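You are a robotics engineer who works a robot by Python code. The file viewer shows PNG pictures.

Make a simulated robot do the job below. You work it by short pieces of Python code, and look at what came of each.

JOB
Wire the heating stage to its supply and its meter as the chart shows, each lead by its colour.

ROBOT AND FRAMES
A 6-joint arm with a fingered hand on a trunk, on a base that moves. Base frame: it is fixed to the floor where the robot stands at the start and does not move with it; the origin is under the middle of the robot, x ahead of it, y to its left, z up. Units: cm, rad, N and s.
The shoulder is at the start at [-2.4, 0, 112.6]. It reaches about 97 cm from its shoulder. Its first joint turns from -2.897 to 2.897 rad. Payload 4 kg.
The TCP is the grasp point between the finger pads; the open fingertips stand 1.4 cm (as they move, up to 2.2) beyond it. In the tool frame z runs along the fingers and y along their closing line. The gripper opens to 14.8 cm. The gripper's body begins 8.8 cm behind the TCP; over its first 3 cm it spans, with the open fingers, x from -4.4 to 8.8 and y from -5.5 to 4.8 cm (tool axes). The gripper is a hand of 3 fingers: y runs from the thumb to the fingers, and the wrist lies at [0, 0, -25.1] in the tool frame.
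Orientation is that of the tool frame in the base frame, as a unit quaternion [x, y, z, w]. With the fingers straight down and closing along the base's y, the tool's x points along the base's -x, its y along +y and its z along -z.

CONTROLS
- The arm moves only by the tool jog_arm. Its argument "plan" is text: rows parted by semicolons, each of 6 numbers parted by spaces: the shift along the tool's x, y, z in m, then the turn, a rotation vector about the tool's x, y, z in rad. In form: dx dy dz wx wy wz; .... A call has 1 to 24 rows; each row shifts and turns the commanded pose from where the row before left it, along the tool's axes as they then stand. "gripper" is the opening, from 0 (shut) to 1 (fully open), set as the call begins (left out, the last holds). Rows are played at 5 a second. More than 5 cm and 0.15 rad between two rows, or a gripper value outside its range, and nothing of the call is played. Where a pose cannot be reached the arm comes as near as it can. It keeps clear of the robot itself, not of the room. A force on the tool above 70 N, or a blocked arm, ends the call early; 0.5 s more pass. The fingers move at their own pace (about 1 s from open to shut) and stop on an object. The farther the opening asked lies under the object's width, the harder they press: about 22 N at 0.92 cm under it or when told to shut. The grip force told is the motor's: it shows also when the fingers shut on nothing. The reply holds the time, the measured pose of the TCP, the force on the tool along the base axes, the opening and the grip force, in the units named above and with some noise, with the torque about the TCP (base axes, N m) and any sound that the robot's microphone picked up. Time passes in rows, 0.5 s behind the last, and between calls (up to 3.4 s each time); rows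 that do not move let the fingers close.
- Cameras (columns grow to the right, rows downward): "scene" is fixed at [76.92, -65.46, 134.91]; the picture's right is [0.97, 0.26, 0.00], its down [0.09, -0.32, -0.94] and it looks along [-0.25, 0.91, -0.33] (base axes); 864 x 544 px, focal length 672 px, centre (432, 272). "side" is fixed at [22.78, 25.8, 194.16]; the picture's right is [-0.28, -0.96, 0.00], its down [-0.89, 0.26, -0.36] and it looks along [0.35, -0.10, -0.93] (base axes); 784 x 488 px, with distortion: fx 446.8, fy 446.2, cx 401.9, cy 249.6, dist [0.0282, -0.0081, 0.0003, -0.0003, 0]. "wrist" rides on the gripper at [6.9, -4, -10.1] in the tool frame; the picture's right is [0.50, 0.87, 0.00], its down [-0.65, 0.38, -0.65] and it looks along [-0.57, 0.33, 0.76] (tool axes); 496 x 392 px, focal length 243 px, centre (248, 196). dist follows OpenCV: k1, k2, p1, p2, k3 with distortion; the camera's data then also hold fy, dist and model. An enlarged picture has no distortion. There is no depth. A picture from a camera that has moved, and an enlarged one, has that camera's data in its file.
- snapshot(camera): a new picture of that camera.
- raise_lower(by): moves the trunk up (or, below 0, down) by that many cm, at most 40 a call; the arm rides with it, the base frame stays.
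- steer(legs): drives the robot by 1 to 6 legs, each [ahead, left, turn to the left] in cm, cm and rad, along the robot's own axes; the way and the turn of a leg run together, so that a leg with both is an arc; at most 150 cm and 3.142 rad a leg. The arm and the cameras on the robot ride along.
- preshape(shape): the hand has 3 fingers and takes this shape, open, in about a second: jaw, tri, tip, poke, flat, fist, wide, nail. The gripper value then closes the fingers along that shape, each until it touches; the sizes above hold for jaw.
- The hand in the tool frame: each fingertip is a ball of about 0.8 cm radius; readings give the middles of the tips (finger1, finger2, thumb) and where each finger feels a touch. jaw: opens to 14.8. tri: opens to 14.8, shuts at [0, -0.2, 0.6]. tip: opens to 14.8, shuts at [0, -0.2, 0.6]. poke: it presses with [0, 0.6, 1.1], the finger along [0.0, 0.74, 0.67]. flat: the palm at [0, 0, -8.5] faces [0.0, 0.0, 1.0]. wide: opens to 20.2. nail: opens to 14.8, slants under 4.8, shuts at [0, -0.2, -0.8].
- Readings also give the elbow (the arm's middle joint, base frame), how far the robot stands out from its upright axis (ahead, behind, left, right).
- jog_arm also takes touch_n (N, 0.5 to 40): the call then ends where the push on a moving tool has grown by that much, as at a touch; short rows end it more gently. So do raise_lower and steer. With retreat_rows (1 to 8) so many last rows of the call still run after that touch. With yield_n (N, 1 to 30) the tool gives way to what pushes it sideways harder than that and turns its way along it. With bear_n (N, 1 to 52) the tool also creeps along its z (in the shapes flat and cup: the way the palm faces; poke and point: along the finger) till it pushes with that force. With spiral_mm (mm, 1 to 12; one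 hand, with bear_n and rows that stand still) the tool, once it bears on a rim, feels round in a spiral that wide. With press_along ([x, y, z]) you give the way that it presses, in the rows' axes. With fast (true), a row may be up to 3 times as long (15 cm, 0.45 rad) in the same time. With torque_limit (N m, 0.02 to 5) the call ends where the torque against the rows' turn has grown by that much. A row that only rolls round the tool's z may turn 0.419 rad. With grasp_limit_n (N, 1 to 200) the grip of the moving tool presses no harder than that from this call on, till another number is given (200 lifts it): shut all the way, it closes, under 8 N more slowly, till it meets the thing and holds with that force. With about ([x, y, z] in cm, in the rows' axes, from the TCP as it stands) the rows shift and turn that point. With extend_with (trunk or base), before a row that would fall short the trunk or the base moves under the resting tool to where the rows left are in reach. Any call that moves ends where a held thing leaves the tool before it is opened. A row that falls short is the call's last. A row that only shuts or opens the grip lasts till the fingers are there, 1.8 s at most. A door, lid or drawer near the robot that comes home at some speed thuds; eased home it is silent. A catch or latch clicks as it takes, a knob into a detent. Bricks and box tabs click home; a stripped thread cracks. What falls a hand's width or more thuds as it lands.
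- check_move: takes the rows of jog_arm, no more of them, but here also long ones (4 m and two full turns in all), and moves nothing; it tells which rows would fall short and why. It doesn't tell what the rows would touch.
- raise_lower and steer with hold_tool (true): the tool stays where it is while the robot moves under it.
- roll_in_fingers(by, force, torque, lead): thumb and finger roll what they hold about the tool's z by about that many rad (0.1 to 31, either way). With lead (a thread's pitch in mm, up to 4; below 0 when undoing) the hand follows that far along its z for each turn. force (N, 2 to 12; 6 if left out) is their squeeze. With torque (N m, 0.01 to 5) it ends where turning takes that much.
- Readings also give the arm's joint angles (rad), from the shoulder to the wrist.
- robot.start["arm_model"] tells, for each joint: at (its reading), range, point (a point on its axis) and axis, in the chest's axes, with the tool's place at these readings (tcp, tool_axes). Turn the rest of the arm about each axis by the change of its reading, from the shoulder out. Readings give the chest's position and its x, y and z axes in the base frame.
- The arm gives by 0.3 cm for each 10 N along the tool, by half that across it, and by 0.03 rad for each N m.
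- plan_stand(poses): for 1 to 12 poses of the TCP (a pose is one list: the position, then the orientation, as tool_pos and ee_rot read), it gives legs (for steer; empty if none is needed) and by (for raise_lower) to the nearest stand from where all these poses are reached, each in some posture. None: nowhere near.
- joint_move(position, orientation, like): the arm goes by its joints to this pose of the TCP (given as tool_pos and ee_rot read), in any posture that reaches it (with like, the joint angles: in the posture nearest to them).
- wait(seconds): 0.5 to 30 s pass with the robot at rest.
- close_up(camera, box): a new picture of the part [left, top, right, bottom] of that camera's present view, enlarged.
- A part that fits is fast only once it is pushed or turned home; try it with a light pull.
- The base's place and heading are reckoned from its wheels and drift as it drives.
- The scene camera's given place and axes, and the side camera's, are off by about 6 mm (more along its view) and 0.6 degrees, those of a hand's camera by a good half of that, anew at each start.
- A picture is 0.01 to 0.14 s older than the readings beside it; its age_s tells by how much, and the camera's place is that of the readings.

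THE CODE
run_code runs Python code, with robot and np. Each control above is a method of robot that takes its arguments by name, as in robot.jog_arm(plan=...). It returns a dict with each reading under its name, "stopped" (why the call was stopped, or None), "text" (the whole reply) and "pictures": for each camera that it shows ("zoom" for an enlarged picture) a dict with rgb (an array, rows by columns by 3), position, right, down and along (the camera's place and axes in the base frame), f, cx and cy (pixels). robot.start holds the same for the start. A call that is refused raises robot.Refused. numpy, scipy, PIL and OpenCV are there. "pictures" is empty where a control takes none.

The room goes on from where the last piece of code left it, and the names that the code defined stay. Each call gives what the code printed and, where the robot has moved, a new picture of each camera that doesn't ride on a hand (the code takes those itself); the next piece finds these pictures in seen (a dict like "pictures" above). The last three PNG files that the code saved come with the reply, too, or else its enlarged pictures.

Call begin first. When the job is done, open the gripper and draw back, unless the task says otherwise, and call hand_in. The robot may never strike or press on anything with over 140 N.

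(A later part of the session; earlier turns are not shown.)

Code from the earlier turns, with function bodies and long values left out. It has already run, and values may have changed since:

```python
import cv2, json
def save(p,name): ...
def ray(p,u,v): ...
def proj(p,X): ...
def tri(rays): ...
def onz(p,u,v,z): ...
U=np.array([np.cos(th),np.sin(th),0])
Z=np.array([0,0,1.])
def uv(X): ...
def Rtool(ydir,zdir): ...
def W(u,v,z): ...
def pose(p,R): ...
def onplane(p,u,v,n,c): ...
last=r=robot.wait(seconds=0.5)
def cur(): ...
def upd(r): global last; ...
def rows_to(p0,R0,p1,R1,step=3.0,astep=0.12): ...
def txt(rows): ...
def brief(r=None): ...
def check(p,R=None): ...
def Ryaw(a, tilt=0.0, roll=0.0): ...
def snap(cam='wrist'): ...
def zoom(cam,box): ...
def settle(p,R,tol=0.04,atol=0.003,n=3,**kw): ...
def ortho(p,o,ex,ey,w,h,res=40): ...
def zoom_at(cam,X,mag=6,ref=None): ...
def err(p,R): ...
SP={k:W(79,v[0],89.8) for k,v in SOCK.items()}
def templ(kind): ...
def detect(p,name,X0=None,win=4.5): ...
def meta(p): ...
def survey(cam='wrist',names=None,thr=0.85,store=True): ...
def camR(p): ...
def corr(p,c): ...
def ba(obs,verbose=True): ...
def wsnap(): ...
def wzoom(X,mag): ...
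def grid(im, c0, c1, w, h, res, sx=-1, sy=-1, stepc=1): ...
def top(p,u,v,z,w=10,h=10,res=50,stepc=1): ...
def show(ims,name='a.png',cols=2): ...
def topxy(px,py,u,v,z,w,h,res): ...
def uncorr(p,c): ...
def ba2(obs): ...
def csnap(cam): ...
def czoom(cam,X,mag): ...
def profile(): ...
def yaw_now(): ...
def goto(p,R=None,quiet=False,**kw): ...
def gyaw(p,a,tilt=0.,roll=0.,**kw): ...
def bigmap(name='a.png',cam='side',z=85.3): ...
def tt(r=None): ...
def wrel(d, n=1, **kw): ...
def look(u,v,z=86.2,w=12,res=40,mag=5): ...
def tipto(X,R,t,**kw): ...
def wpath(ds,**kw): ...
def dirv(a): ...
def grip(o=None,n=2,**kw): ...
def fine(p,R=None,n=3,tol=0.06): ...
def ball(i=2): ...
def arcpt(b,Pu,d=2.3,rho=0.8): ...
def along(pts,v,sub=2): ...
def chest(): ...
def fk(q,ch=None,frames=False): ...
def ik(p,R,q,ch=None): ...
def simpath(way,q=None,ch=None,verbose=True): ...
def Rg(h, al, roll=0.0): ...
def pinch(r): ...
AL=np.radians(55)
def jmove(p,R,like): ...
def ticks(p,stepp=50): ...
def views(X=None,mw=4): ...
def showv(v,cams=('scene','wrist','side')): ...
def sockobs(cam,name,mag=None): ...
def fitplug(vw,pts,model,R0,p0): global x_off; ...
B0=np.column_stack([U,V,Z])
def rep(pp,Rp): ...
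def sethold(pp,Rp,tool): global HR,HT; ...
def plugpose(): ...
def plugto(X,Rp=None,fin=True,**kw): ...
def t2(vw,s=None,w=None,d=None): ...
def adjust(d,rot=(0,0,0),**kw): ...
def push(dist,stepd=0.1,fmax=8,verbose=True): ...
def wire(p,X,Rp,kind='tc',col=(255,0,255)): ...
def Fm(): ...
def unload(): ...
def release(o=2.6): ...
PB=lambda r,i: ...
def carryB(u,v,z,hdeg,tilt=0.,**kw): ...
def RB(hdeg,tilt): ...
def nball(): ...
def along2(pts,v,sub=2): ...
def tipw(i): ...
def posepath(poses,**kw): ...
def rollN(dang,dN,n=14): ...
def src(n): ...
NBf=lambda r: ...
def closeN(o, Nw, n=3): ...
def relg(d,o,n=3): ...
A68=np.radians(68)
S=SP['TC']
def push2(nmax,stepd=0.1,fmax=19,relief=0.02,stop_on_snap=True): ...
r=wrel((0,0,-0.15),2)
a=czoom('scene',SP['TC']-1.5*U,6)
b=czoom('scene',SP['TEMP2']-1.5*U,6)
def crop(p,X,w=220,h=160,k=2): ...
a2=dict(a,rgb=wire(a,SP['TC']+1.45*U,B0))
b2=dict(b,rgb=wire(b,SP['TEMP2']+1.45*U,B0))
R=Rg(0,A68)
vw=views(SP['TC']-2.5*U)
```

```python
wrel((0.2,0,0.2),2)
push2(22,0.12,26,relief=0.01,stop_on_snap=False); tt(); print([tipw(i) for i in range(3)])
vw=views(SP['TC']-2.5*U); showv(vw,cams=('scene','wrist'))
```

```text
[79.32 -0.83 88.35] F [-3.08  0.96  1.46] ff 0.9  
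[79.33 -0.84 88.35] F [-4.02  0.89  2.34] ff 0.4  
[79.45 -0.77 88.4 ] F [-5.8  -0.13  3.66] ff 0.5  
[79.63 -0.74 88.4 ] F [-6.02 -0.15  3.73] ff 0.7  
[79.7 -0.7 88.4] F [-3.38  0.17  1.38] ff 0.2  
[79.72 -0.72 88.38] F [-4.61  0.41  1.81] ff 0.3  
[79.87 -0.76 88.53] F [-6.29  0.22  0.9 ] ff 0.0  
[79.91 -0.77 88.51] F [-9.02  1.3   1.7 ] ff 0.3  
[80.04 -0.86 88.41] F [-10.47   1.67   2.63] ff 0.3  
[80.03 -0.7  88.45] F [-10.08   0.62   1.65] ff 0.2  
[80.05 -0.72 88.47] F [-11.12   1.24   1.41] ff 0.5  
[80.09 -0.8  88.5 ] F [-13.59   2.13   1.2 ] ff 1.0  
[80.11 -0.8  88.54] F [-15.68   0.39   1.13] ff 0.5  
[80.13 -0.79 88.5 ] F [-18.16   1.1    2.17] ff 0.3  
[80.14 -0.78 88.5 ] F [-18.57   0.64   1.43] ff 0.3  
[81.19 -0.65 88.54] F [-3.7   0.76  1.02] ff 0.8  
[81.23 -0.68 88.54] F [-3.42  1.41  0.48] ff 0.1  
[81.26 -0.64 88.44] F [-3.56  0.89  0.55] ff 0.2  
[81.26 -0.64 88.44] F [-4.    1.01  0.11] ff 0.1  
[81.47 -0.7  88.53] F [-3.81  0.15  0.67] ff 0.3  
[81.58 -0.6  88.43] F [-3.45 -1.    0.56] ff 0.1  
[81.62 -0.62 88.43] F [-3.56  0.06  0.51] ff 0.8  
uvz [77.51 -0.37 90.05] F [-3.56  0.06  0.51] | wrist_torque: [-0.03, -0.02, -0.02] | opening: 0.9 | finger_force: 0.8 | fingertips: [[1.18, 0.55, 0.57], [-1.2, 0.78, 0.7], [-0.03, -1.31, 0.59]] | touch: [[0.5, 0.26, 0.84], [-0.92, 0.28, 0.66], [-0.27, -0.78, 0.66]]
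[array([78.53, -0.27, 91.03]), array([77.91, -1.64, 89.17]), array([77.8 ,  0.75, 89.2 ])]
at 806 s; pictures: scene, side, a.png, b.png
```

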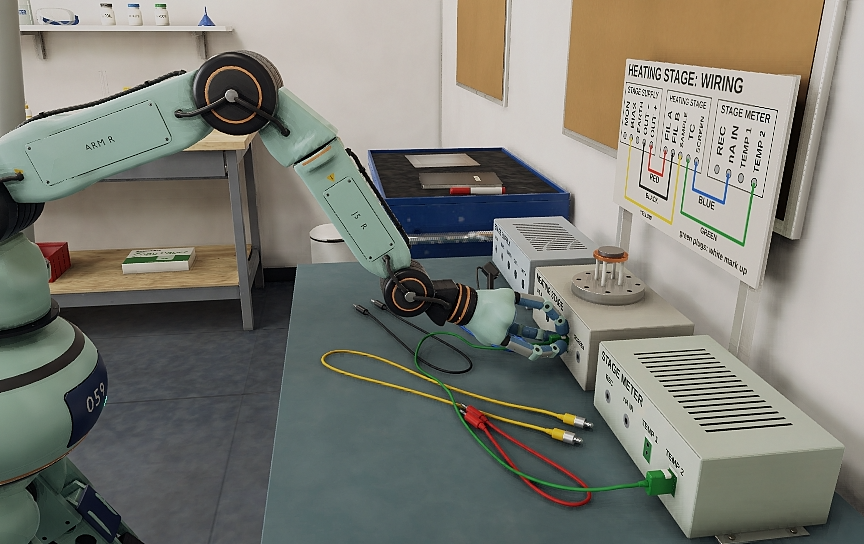

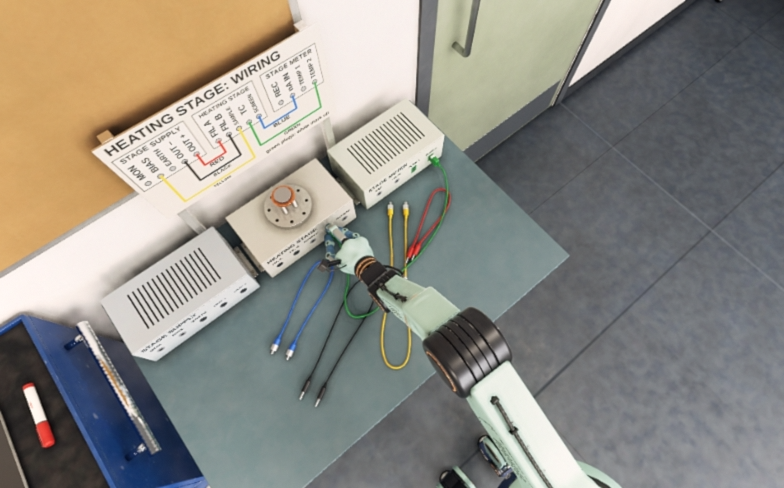

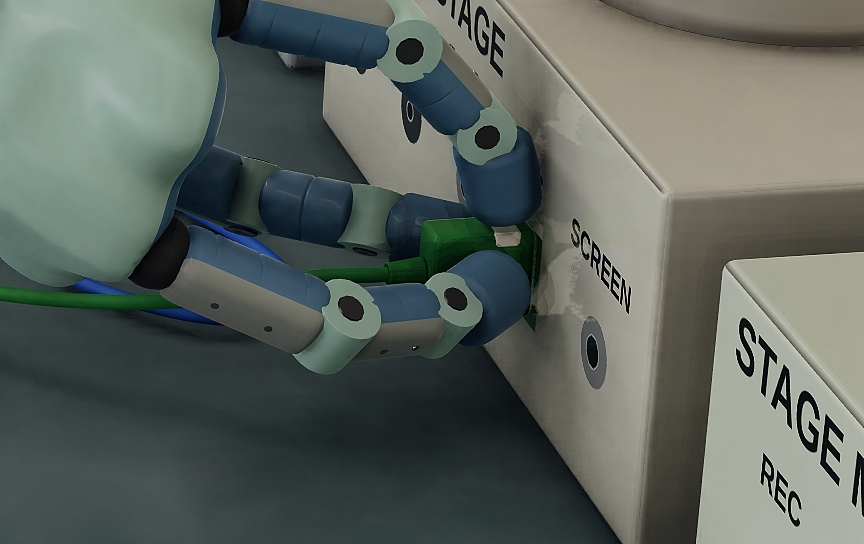

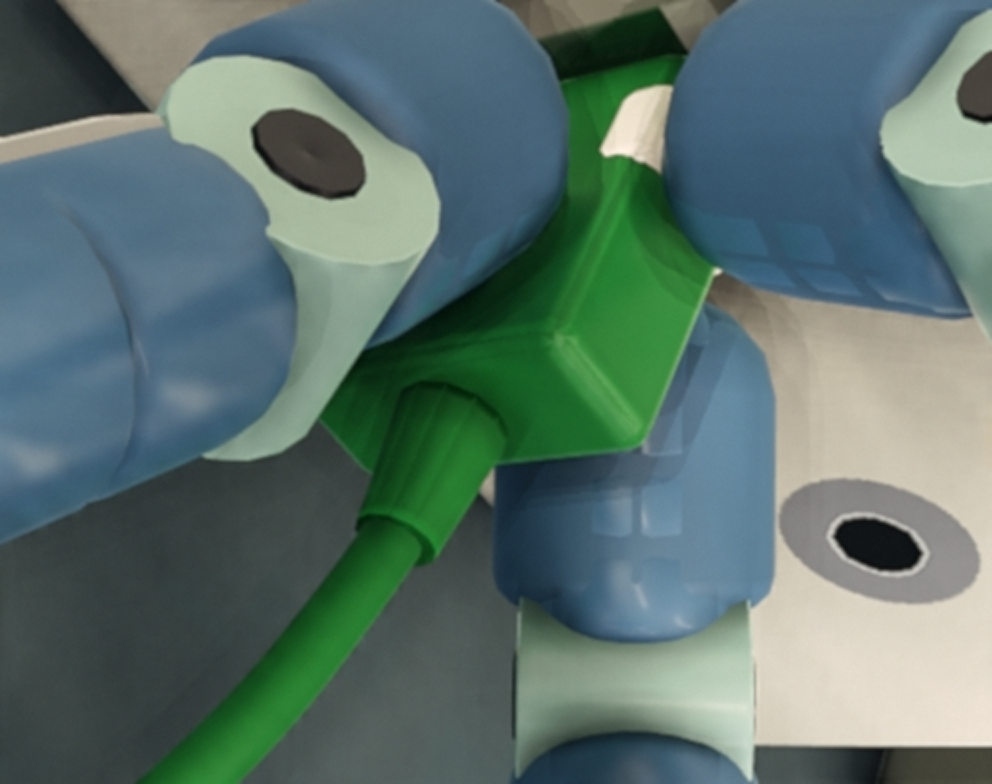

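```python
grip(3.4,3); wrel((-1.5,0,0.3),4); wrel((-2,0,3),4); wrel((-2,0,4),3); tt()
a_=czoom('scene',SP['TC']-1.5*U,6)
a2=dict(a_,rgb=wire(a_,SP['TC']+1.45*U,B0))
show([crop(a,SP['TC']-1.2*U,110,90,3),crop(a_,SP['TC']-1.2*U,110,90,3),crop(a2,SP['TC']-1.2*U,110,90,3)],'b.png')
print(a['cx'],a_['cx'],a['cy'],a_['cy'])
```

```text
uvz [72.38 -0.19 97.72] F [-0.41 -0.7  -0.3 ] | wrist_torque: [-0.01, 0.01, 0.01] | opening: 3.48 | finger_force: 0.0 | fingertips: [[2.24, 1.22, 0.65], [-2.21, 1.18, 0.64], [-0.08, -2.46, 0.64]]
-321.2 -321.2 -155.4 -155.4
at 811 s; pictures: scene, side, b.png
```

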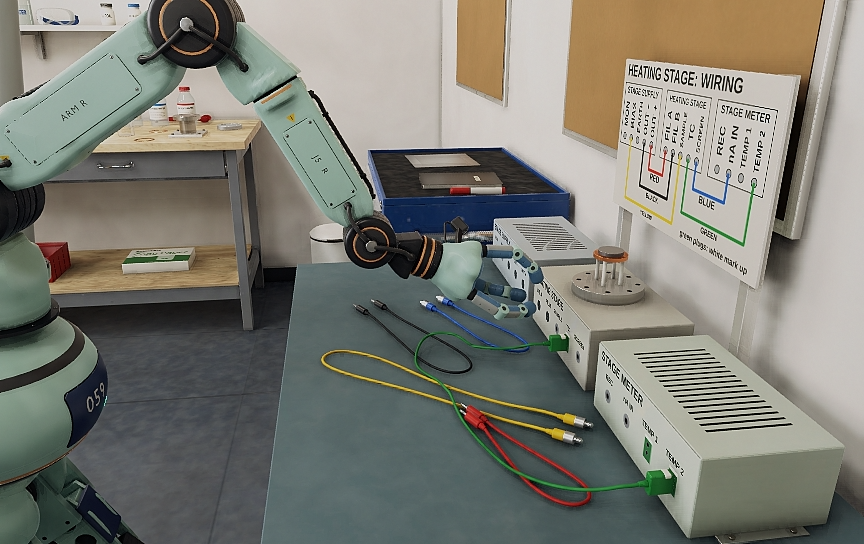

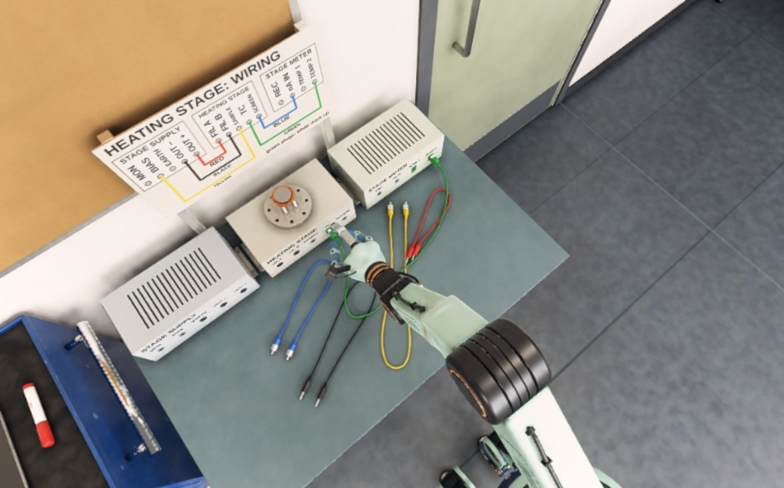

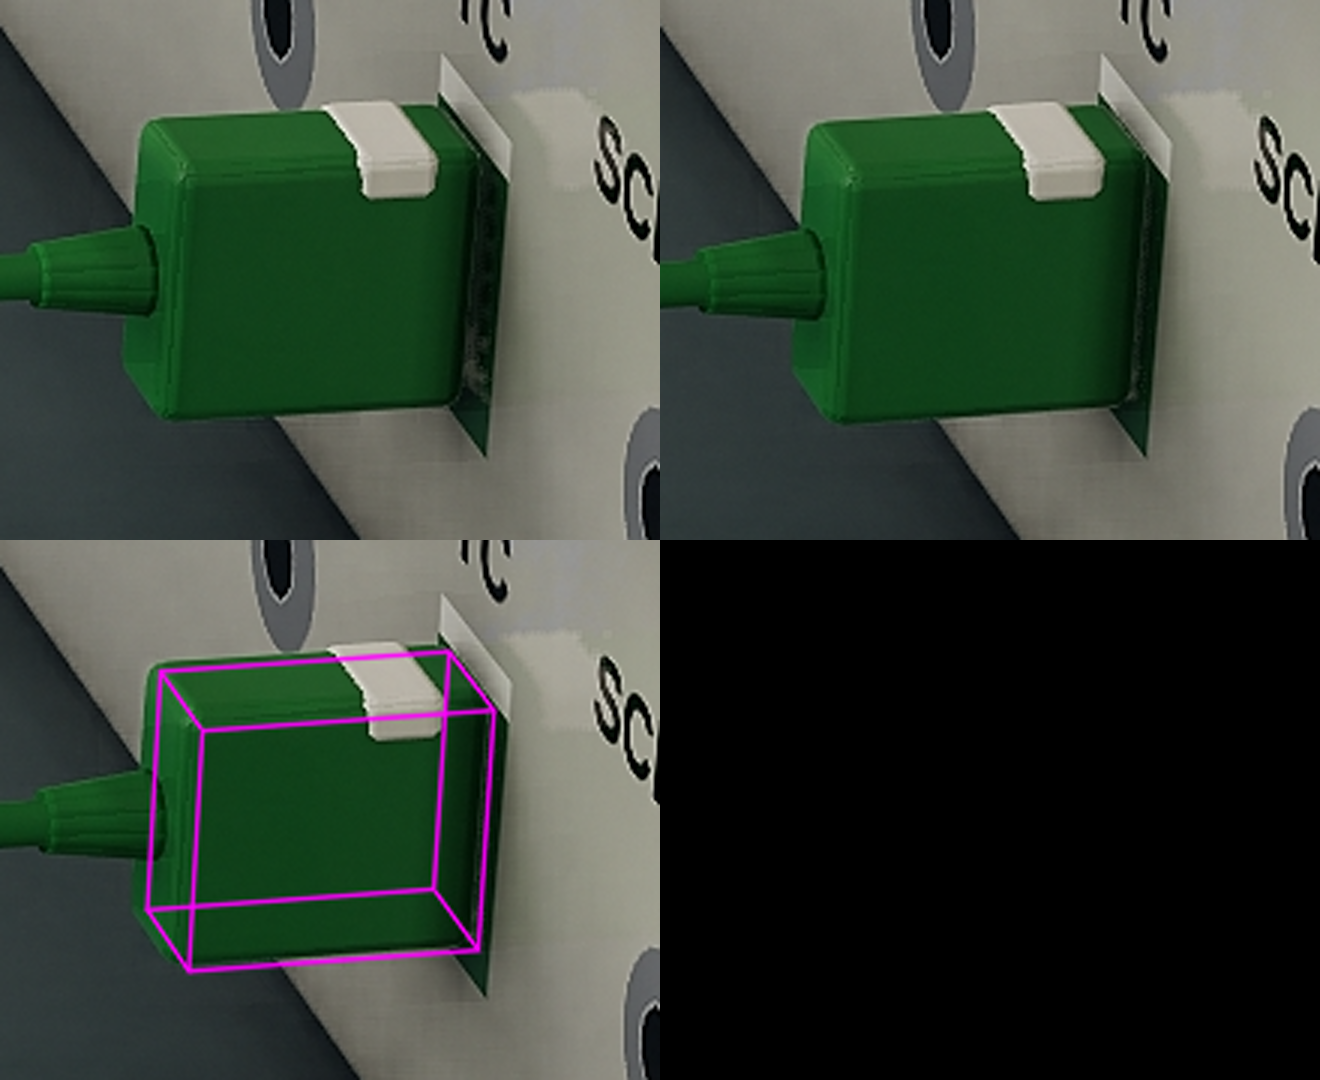

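```python
R=Rg(np.radians(-35),AL)
way=[(W(64,-8,99),R)]
simpath(way+[(W(73,-16,87.2),R)])
goto(W(64,-8,99),R,step=2)
pd=czoom('side',W(72,-18,85.7),5); ps=czoom('scene',W(72,-18,85.7),5)
show([top(pd,73,-18,85.73,14,12,45),top(ps,73,-18,85.73,14,12,45)],'a.png')
ps=czoom('scene',W(62,-15,85.7),6)
show([ps],'b.png')
```

```text
[64. -8. 99.] q [-0.02  0.56  1.87  1.12 -0.57  0.39] maxstep 0.17 min|q6| 0.56 
[ 73.  -16.   87.2] q [ 0.12  0.97  1.42  1.   -0.47  0.41] maxstep 0.07 min|q6| 0.47 
uvz [63.65 -7.98 98.78] F(uvz) [-0.85 -0.72  0.1 ] open 3.48 ff 0.2 stop None
at 813 s; pictures: scene, side, a.png, b.png
```

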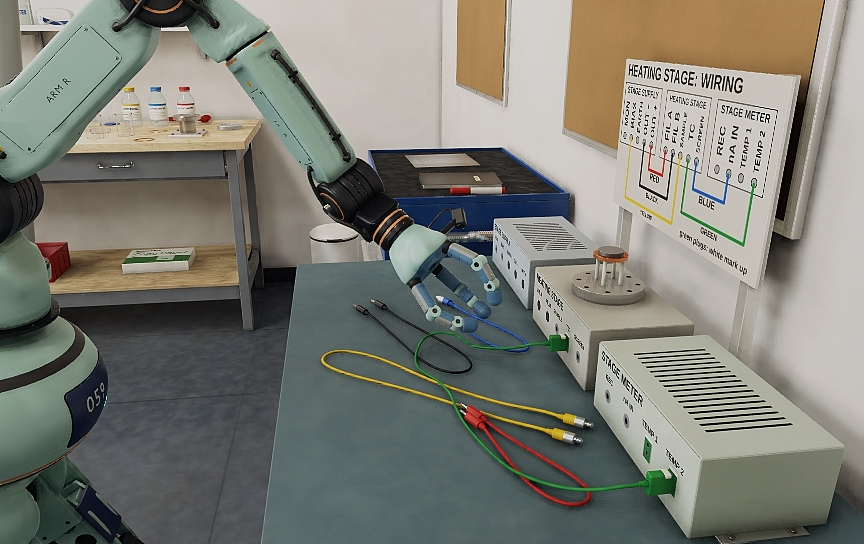

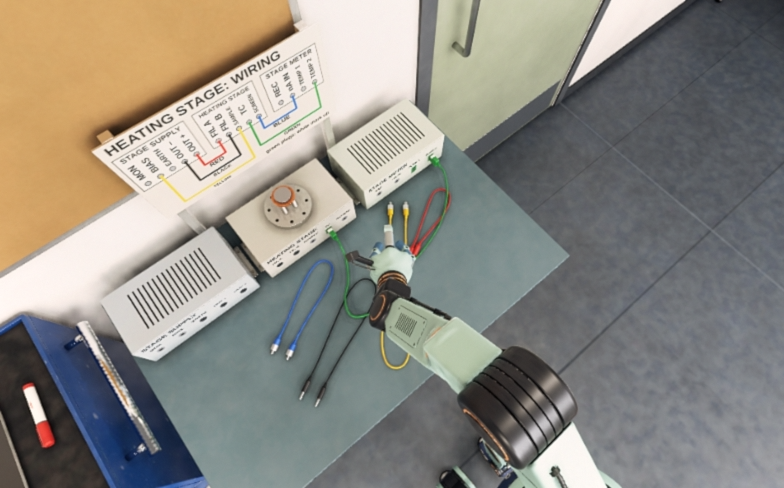

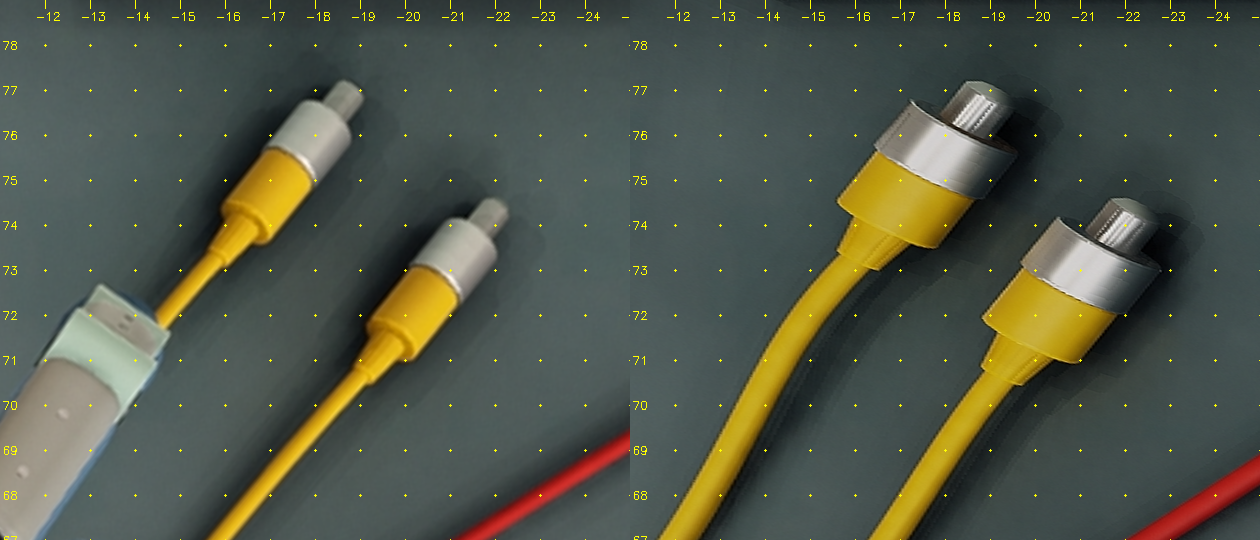

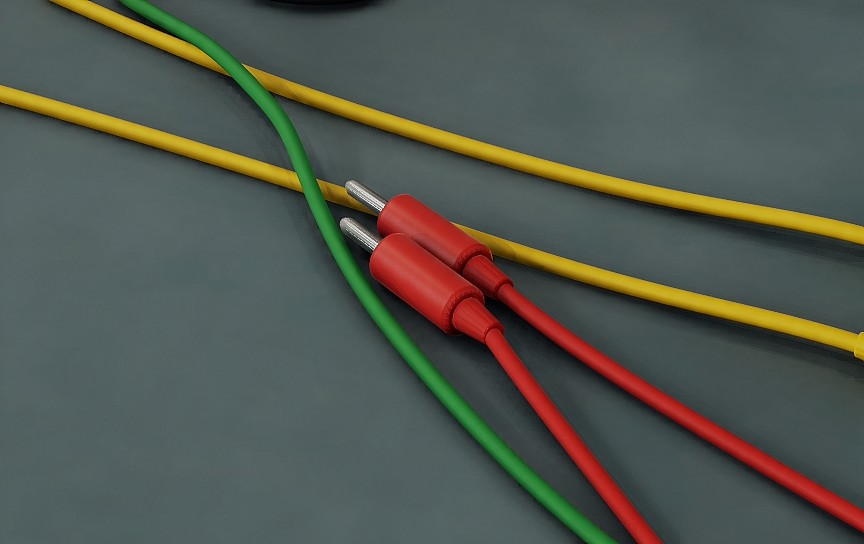

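```python
def prepick(rear,hdeg,back=0.45,z=88.0,o=3.0,al=None):
    global PKP,PKR,PKH
    al=AL if al is None else al
    h=np.radians(hdeg); PKH=h; PKR=Rg(h,al); PKP=np.array([rear[0]+back*np.cos(h),rear[1]+back*np.sin(h)])
    grip(o,3)
    r=(o+1.6)/2
    tipto(W(PKP[0]-1.5*np.cos(h),PKP[1]-1.5*np.sin(h),z+3),PKR,pinch(r),step=2,quiet=True)
    tipto(W(*PKP,z),PKR,pinch(r),step=0.8,touch_n=3)
    if not last['stopped']: fine(W(*PKP,z)-PKR@pinch(r),PKR)
    print([tipw(i) for i in range(3)])
prepick((74.05,-16.55),-36.5,z=87.6)
vw=views(W(*PKP,86.2)); showv(vw)
```

```text
uvz [ 74.76 -17.02  89.1 ] F(uvz) [ 0.14 -0.93 -1.3 ] open 2.97 ff 0.1 stop None
[array([ 75.94, -18.03,  90.47]), array([ 73.19, -18.36,  87.71]), array([ 75.68, -15.03,  87.64])]
at 820 s; pictures: scene, side, a.png, b.png, c.png
```

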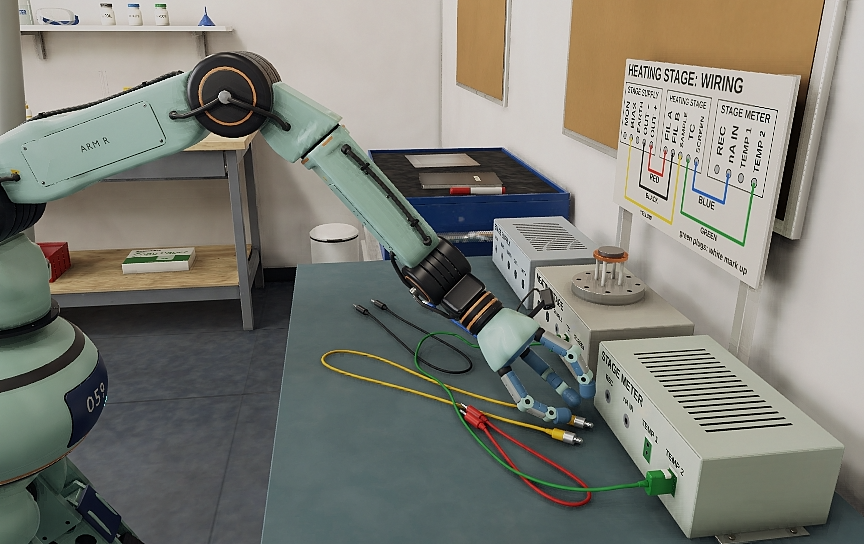

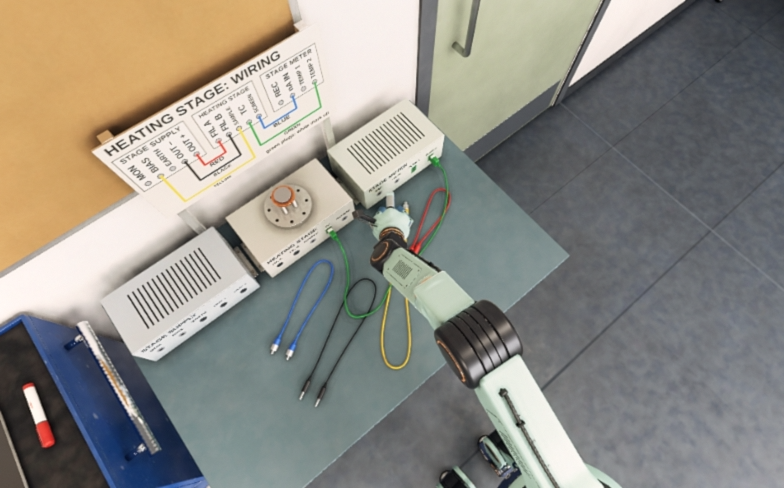

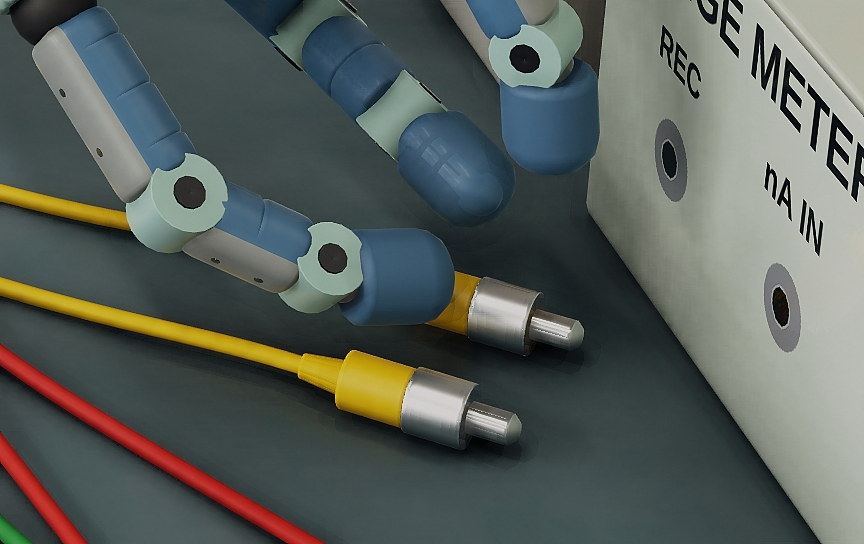

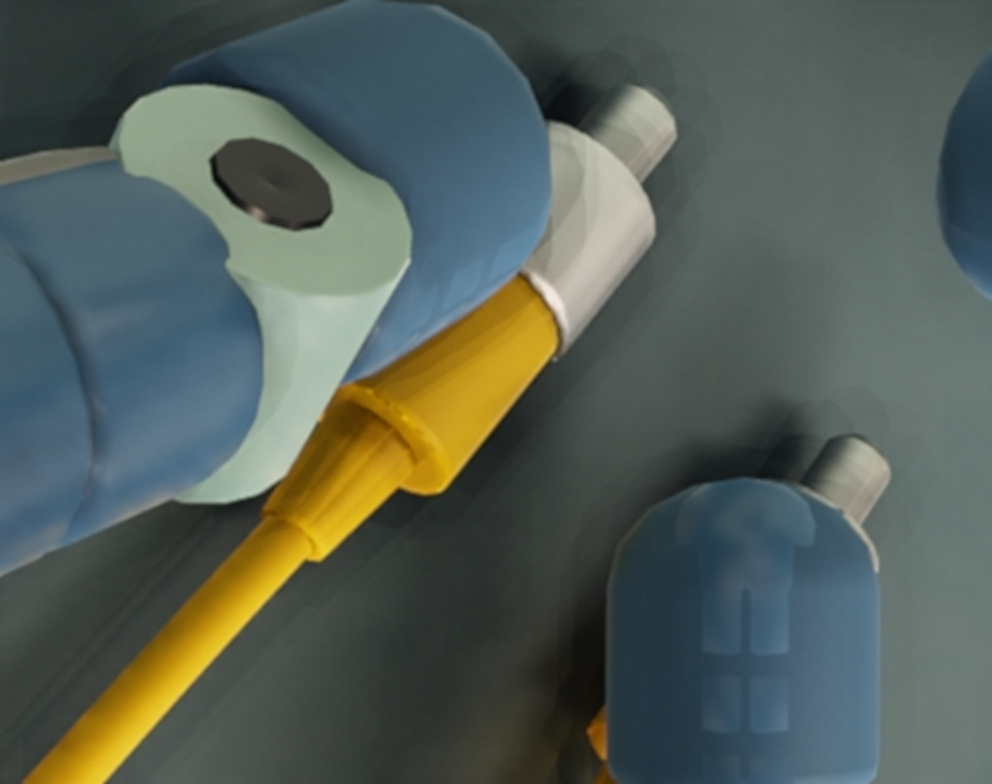

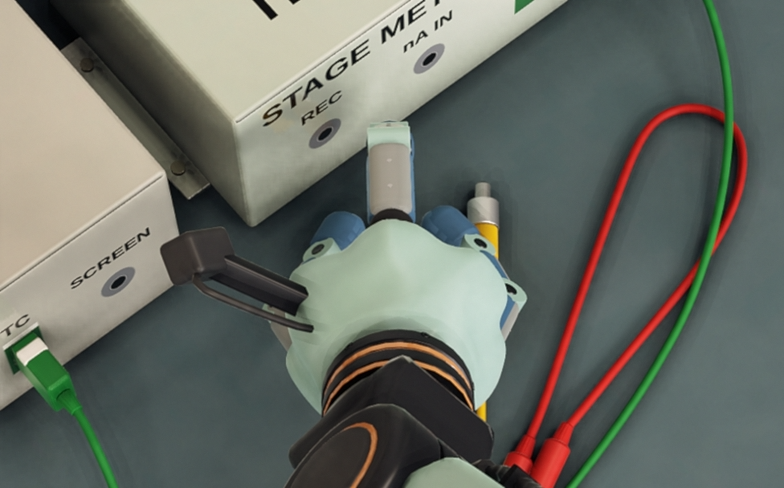

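```python
def onz(p,x,y,z):
    o,d=ray(p,x,y); return uv(o+d*(z-o[2])/d[2])
def wz(x,y,z=85.73): return onz(vw['wrist'],x/2,y/2,z)
t=wz(645,115); e=wz(293,535); print(t,e,np.degrees(np.arctan2(*(t-e)[[1,0]])),np.linalg.norm(t-e))
print(uv(t2(vw,s=(577,334),w=(645,115))[0]))
```

```text
[ 76.85 -18.48  85.73] [ 73.2  -15.52  85.73] -39.02172463460708 4.6948485378785705
[ 76.99 -18.71  85.53]
at 820 s; pictures: none, as the robot has not moved
```

```python
def descend(o=3.0):
    r=(o+1.6)/2
    tipto(W(*PKP,86.4),PKR,pinch(r),step=0.4,touch_n=2.5,quiet=True)
    if not last['stopped']: tipto(W(*PKP,85.7),PKR,pinch(r),step=0.1,touch_n=2.0,quiet=True)
    tt(); print([tipw(i) for i in range(3)])
PKP=np.array([74.43,-16.75])
descend()
vw=views(W(*PKP,86.0)); showv(vw,cams=('scene','wrist'))
```

```text
uvz [ 74.52 -16.78  87.18] F [ 1.18 -1.05  0.1 ] | wrist_torque: [0.0, -0.01, 0.0] | opening: 3.05 | finger_force: 0.0 | fingertips: [[1.96, 1.22, 0.61], [-1.9, 1.23, 0.6], [0.0, -2.27, 0.56]] | touch: [-, -, [-0.5, -2.42, 1.53]] | stopped in row 7: the force on the tool changed by as much as was asked; the commanded pose now lies on the row's line, as far along as the tool got
[array([ 75.94, -17.92,  88.73]), array([ 73.26, -18.34,  85.99]), array([ 75.54, -15.08,  85.93])]
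at 824 s; pictures: scene, side, a.png, b.png
```

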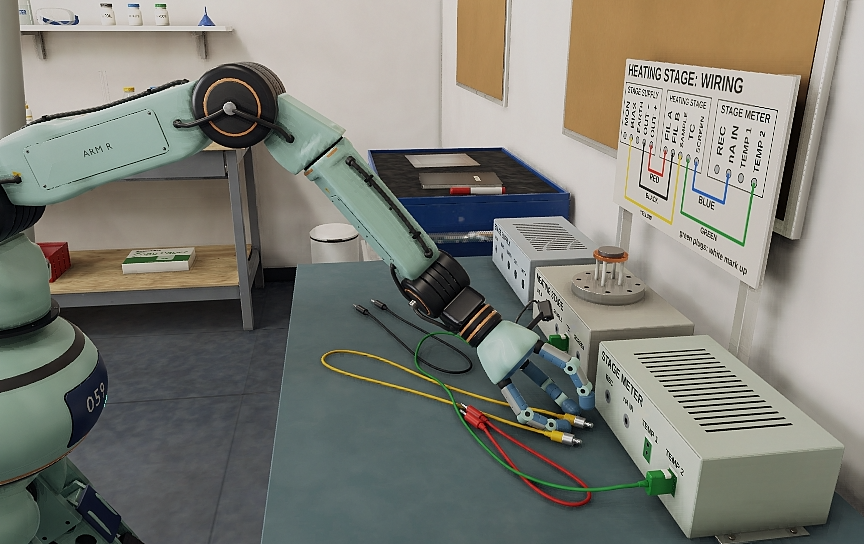

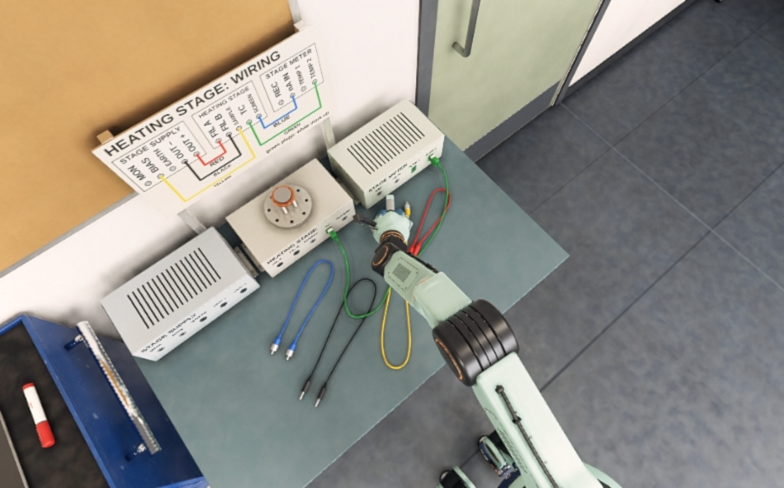

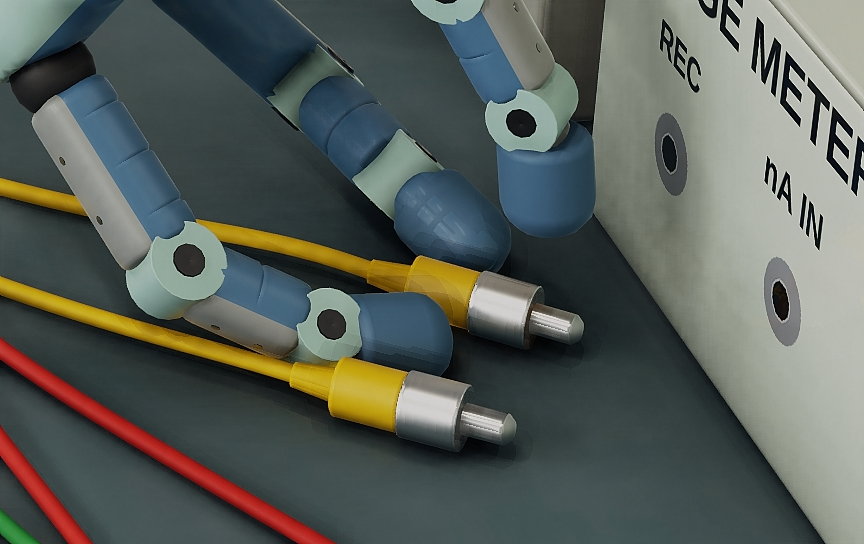

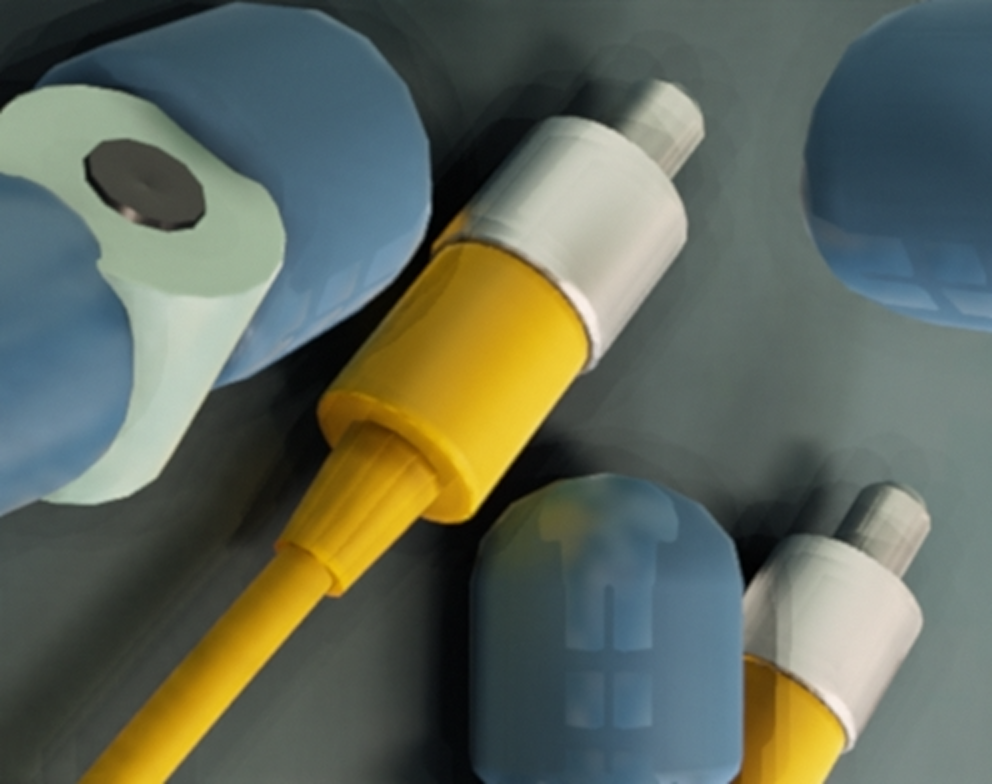

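```python
relg((0.05,-0.04,-0.14),2.5,2)
relg((0,0,-0.12),2.0,2)
relg((0,0,-0.08),1.6,2)
vw=views(W(*PKP,86.0)); showv(vw,cams=('scene','wrist'))
```

```text
uvz [ 74.67 -16.91  87.02] F [0.45 0.03 2.  ] | wrist_torque: [0.02, 0.0, 0.03] | opening: 2.51 | finger_force: 0.0 | fingertips: [[1.76, 0.95, 0.56], [-1.79, 1.0, 0.61], [-0.01, -1.99, 0.62]] | touch: [-, -, [-0.45, -2.08, 1.51]]
    [array([ 75.99, -17.82,  88.34]), array([ 73.55, -18.27,  85.8 ]), array([ 75.64, -15.49,  85.85])]
uvz [ 74.71 -16.87  86.95] F [ 0.18  0.68 -0.1 ] | wrist_torque: [0.03, -0.01, 0.0] | opening: 1.81 | finger_force: 1.1 | fingertips: [[1.15, 0.66, 0.41], [-1.28, 0.8, 0.53], [0.0, -1.5, 0.48]] | touch: [-, [-1.1, 0.14, 0.66], [-0.54, -0.92, 0.65]]
    [array([ 75.59, -17.52,  87.81]), array([ 73.94, -17.96,  86.07]), array([ 75.46, -15.8 ,  86.06])]
uvz [ 74.69 -16.81  86.83] F [0.17 0.14 0.4 ] | wrist_torque: [-0.01, -0.05, 0.0] | opening: 1.74 | finger_force: 2.8 | fingertips: [[1.12, 0.59, 0.37], [-1.31, 0.74, 0.39], [-0.04, -1.39, 0.57]] | touch: [-, [-0.93, 0.22, 0.48], [-0.41, -0.94, 0.61]]
    [array([ 75.55, -17.37,  87.66]), array([ 73.84, -17.78,  85.98]), array([ 75.44, -15.88,  85.91])]
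at 827 s; pictures: scene, side, a.png, b.png
```

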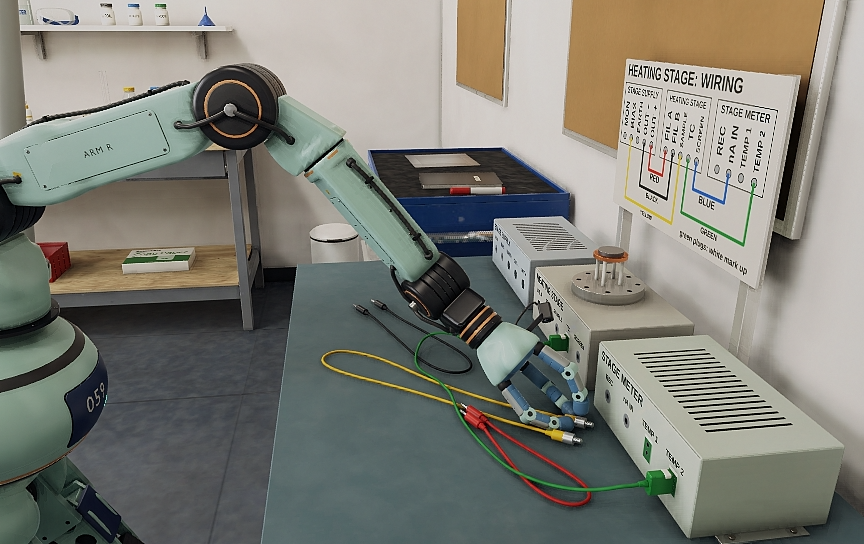

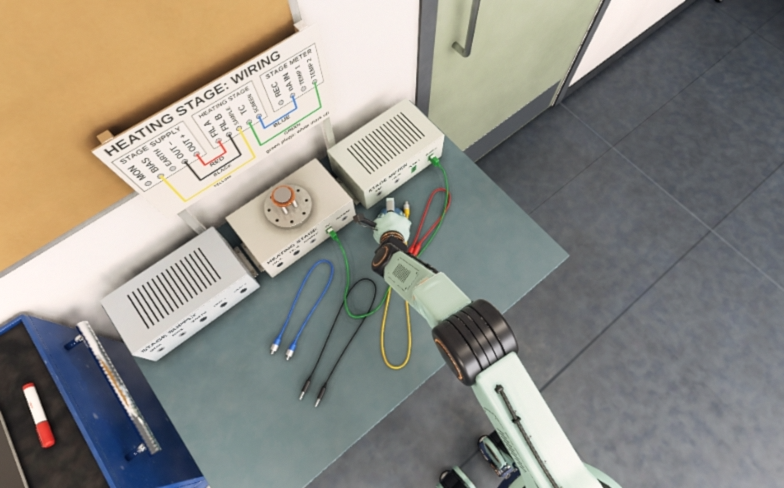

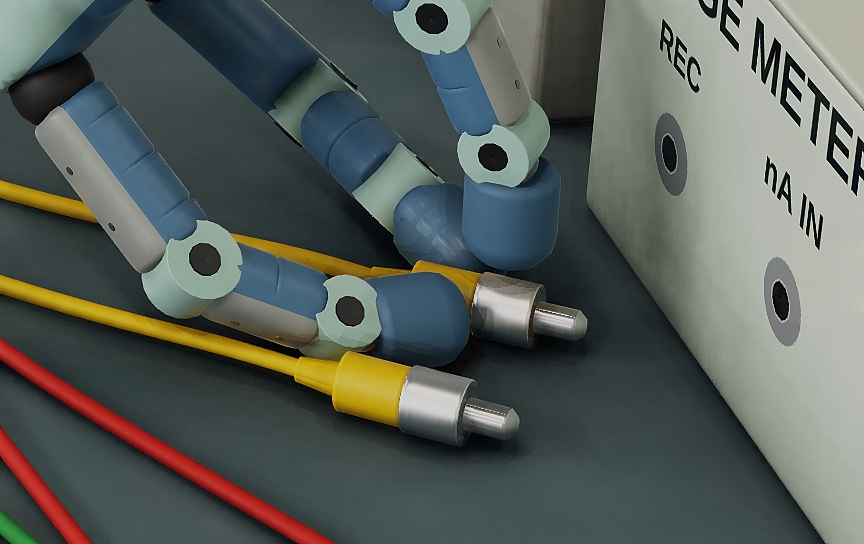

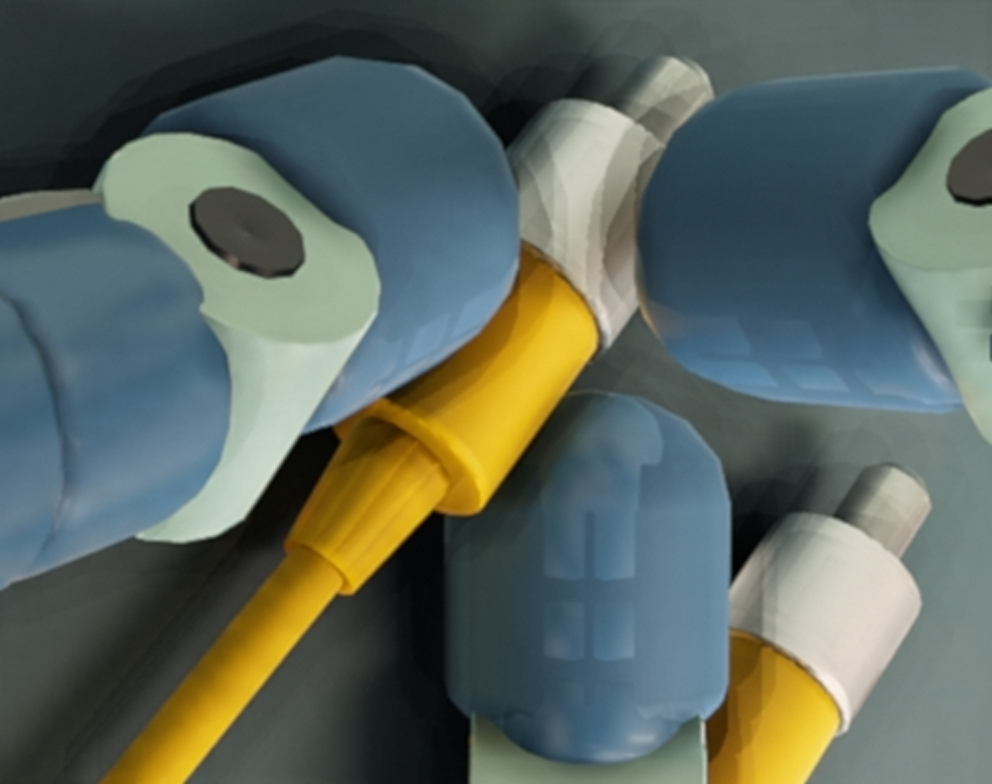

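```python
relg((0,0,-0.15),1.6,2)
relg((0,0,-0.06),1.2,2)
relg((0,0,-0.03),0.85,2)
wrel((0,0,0.6),4); tt()
wrel((-0.5,0.3,1.5),4); tt()
vw=views(); showv(vw,cams=('scene','wrist'))
```

```text
uvz [ 74.61 -16.73  86.87] F [-0.41  1.59  3.1 ] | wrist_torque: [0.01, 0.0, -0.04] | opening: 1.6 | finger_force: 1.7 | fingertips: [[1.03, 0.62, 0.45], [-1.11, 0.82, 0.47], [-0.04, -1.39, 0.57]] | touch: [-, [-0.91, 0.16, 0.49], [-0.43, -1.0, 0.55]]
    [array([ 75.45, -17.37,  87.6 ]), array([ 73.92, -17.79,  86.15]), array([ 75.35, -15.8 ,  85.95])]
uvz [ 74.67 -16.72  86.84] F [0.24 1.31 3.4 ] | wrist_torque: [0.01, 0.03, 0.02] | opening: 1.45 | finger_force: 6.8 | fingertips: [[0.49, 0.23, 0.12], [-0.97, 0.76, 0.34], [0.06, -1.28, 0.5]] | touch: [[0.23, 0.07, 0.94], [-0.79, 0.16, 0.51], [-0.33, -0.96, 0.53]]
    [array([ 75.02, -16.92,  87.22]), array([ 74.  , -17.65,  86.27]), array([ 75.4 , -15.85,  86.07])]
uvz [ 74.76 -16.88  86.84] F [ 0.07 -0.35  4.5 ] | wrist_torque: [-0.01, -0.04, 0.02] | opening: 1.42 | finger_force: 13.9 | fingertips: [[0.42, 0.23, 0.11], [-0.89, 0.71, 0.42], [0.06, -1.28, 0.5]] | touch: [[0.08, 0.11, 0.91], [-0.71, 0.22, 0.51], [-0.32, -0.93, 0.64]]
    [array([ 75.06, -17.08,  87.17]), array([ 74.22, -17.8 ,  86.26]), array([ 75.5 , -16.  ,  86.08])]
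uvz [ 74.79 -16.82  87.15] F [-1.04  0.12  0.  ] | wrist_torque: [0.02, 0.01, 0.01] | opening: 1.31 | finger_force: 10.0 | fingertips: [[0.26, -0.04, -0.09], [-1.04, 0.53, 0.38], [0.06, -1.28, 0.5]] | touch: [-, [-0.87, 0.09, 0.53], [-0.46, -0.84, 0.62]]
uvz [ 74.17 -16.63  88.68] F [1.04 0.64 0.5 ] | wrist_torque: [-0.03, -0.01, -0.03] | opening: 1.39 | finger_force: 6.1 | fingertips: [[0.18, 0.11, 0.03], [-1.14, 0.59, 0.45], [0.06, -1.28, 0.5]] | touch: [-, [-0.99, -0.02, 0.61], [-0.41, -0.83, 0.59]]
at 832 s; pictures: scene, side, a.png, b.png
```

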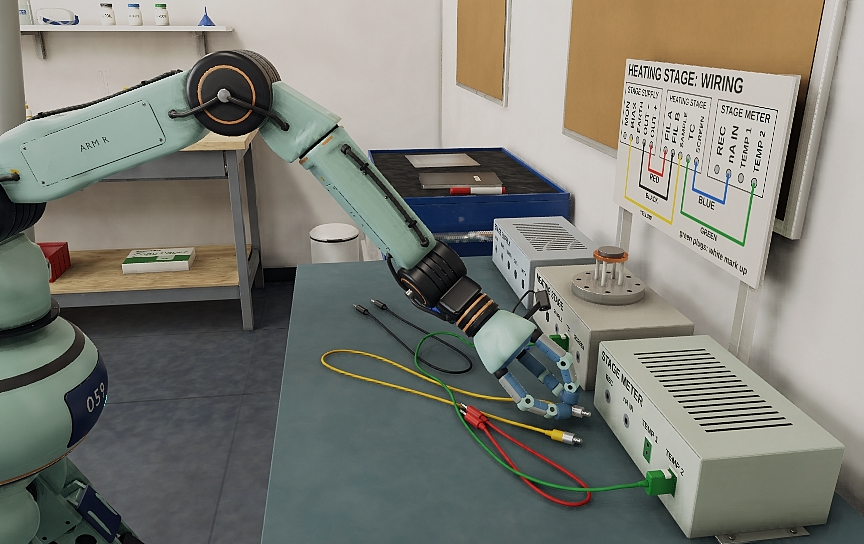

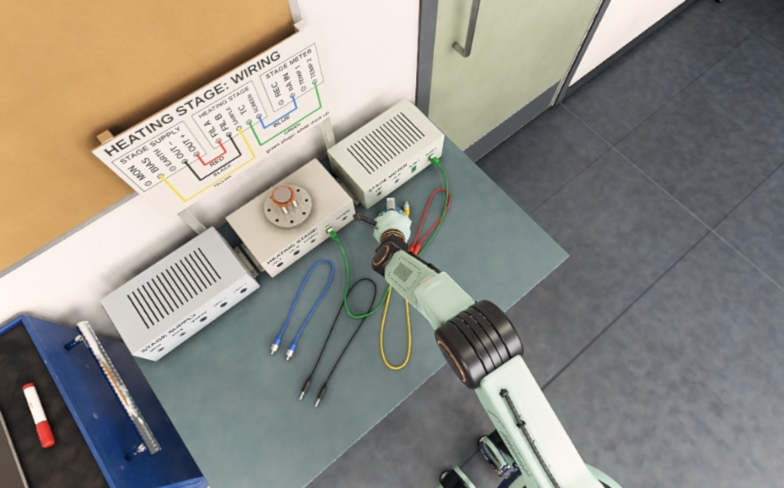

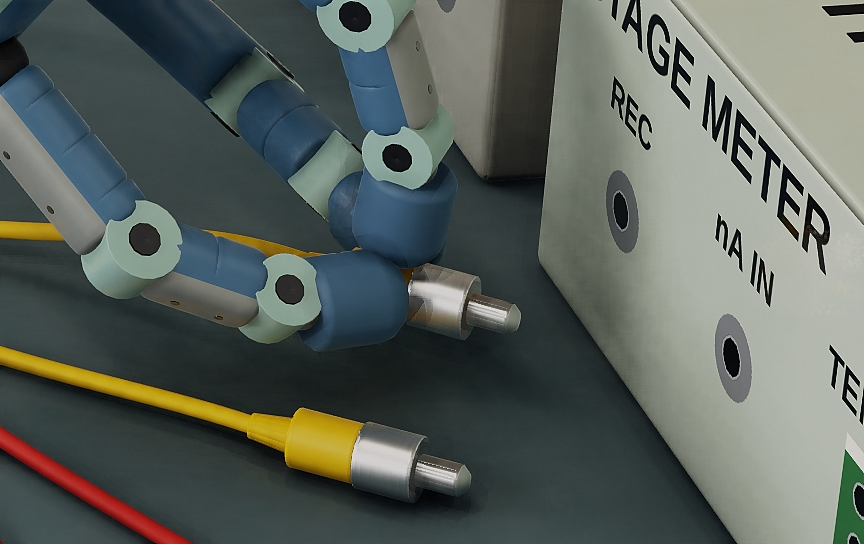

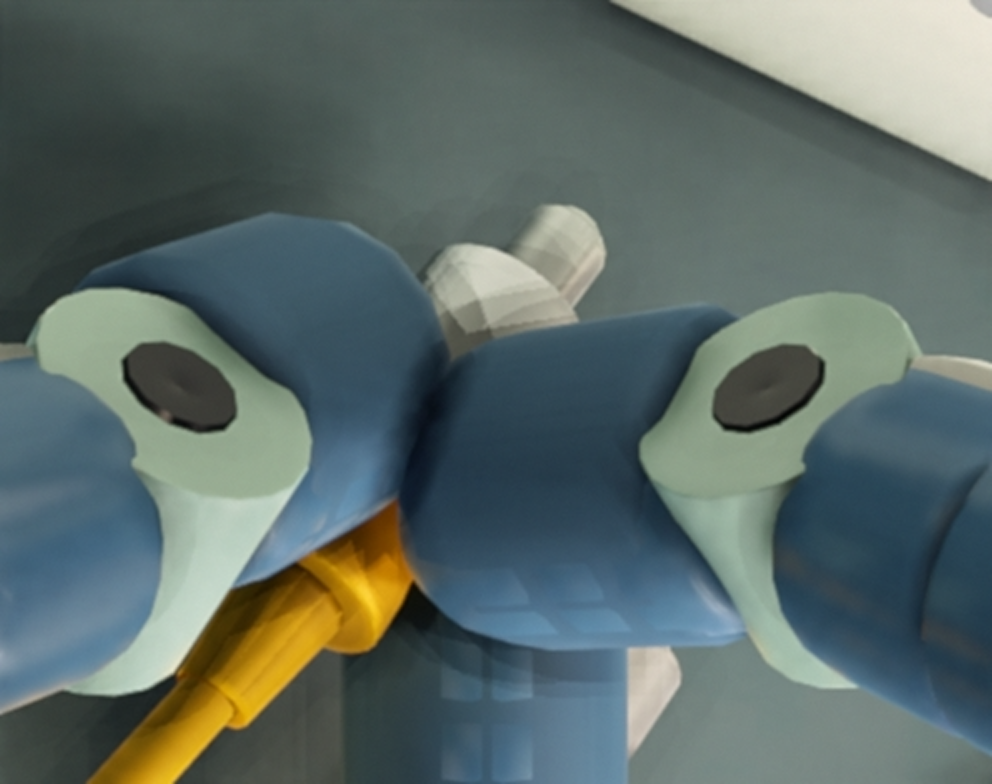

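```python
t,er=t2(vw,s=(513,317),w=(572,235)); print(uv(t),er)
e=ray(vw['wrist'],205/2,700/2)
# relief end lies 4.75 from the tip
o,d=e; b=(t-o)@d; c=np.linalg.norm(t-o)**2-4.7**2; s=b-np.sqrt(b*b-c); re=o+s*d; print(uv(re))
ax=(t-re)/np.linalg.norm(t-re); print('axis',uv(ax),np.degrees(np.arcsin(ax[2])))
for i in range(3):
    f=W(*tipw(i)); s=(f-t)@ax; q=f-t-s*ax; side=np.cross(Z,ax); side/=np.linalg.norm(side); up=np.cross(ax,side)
    print(i,round(s,2),round(q@side,2),round(q@up,2))
```

```text
[ 76.63 -18.59  87.24] [0.01, 0.01]
[ 72.82 -15.89  86.73]
axis [ 0.81 -0.57  0.11] 6.188214065157792
0 -2.81 0.17 1.91
1 -3.1 -0.9 0.96
2 -2.95 1.32 1.0
at 832 s; pictures: none, as the robot has not moved
```

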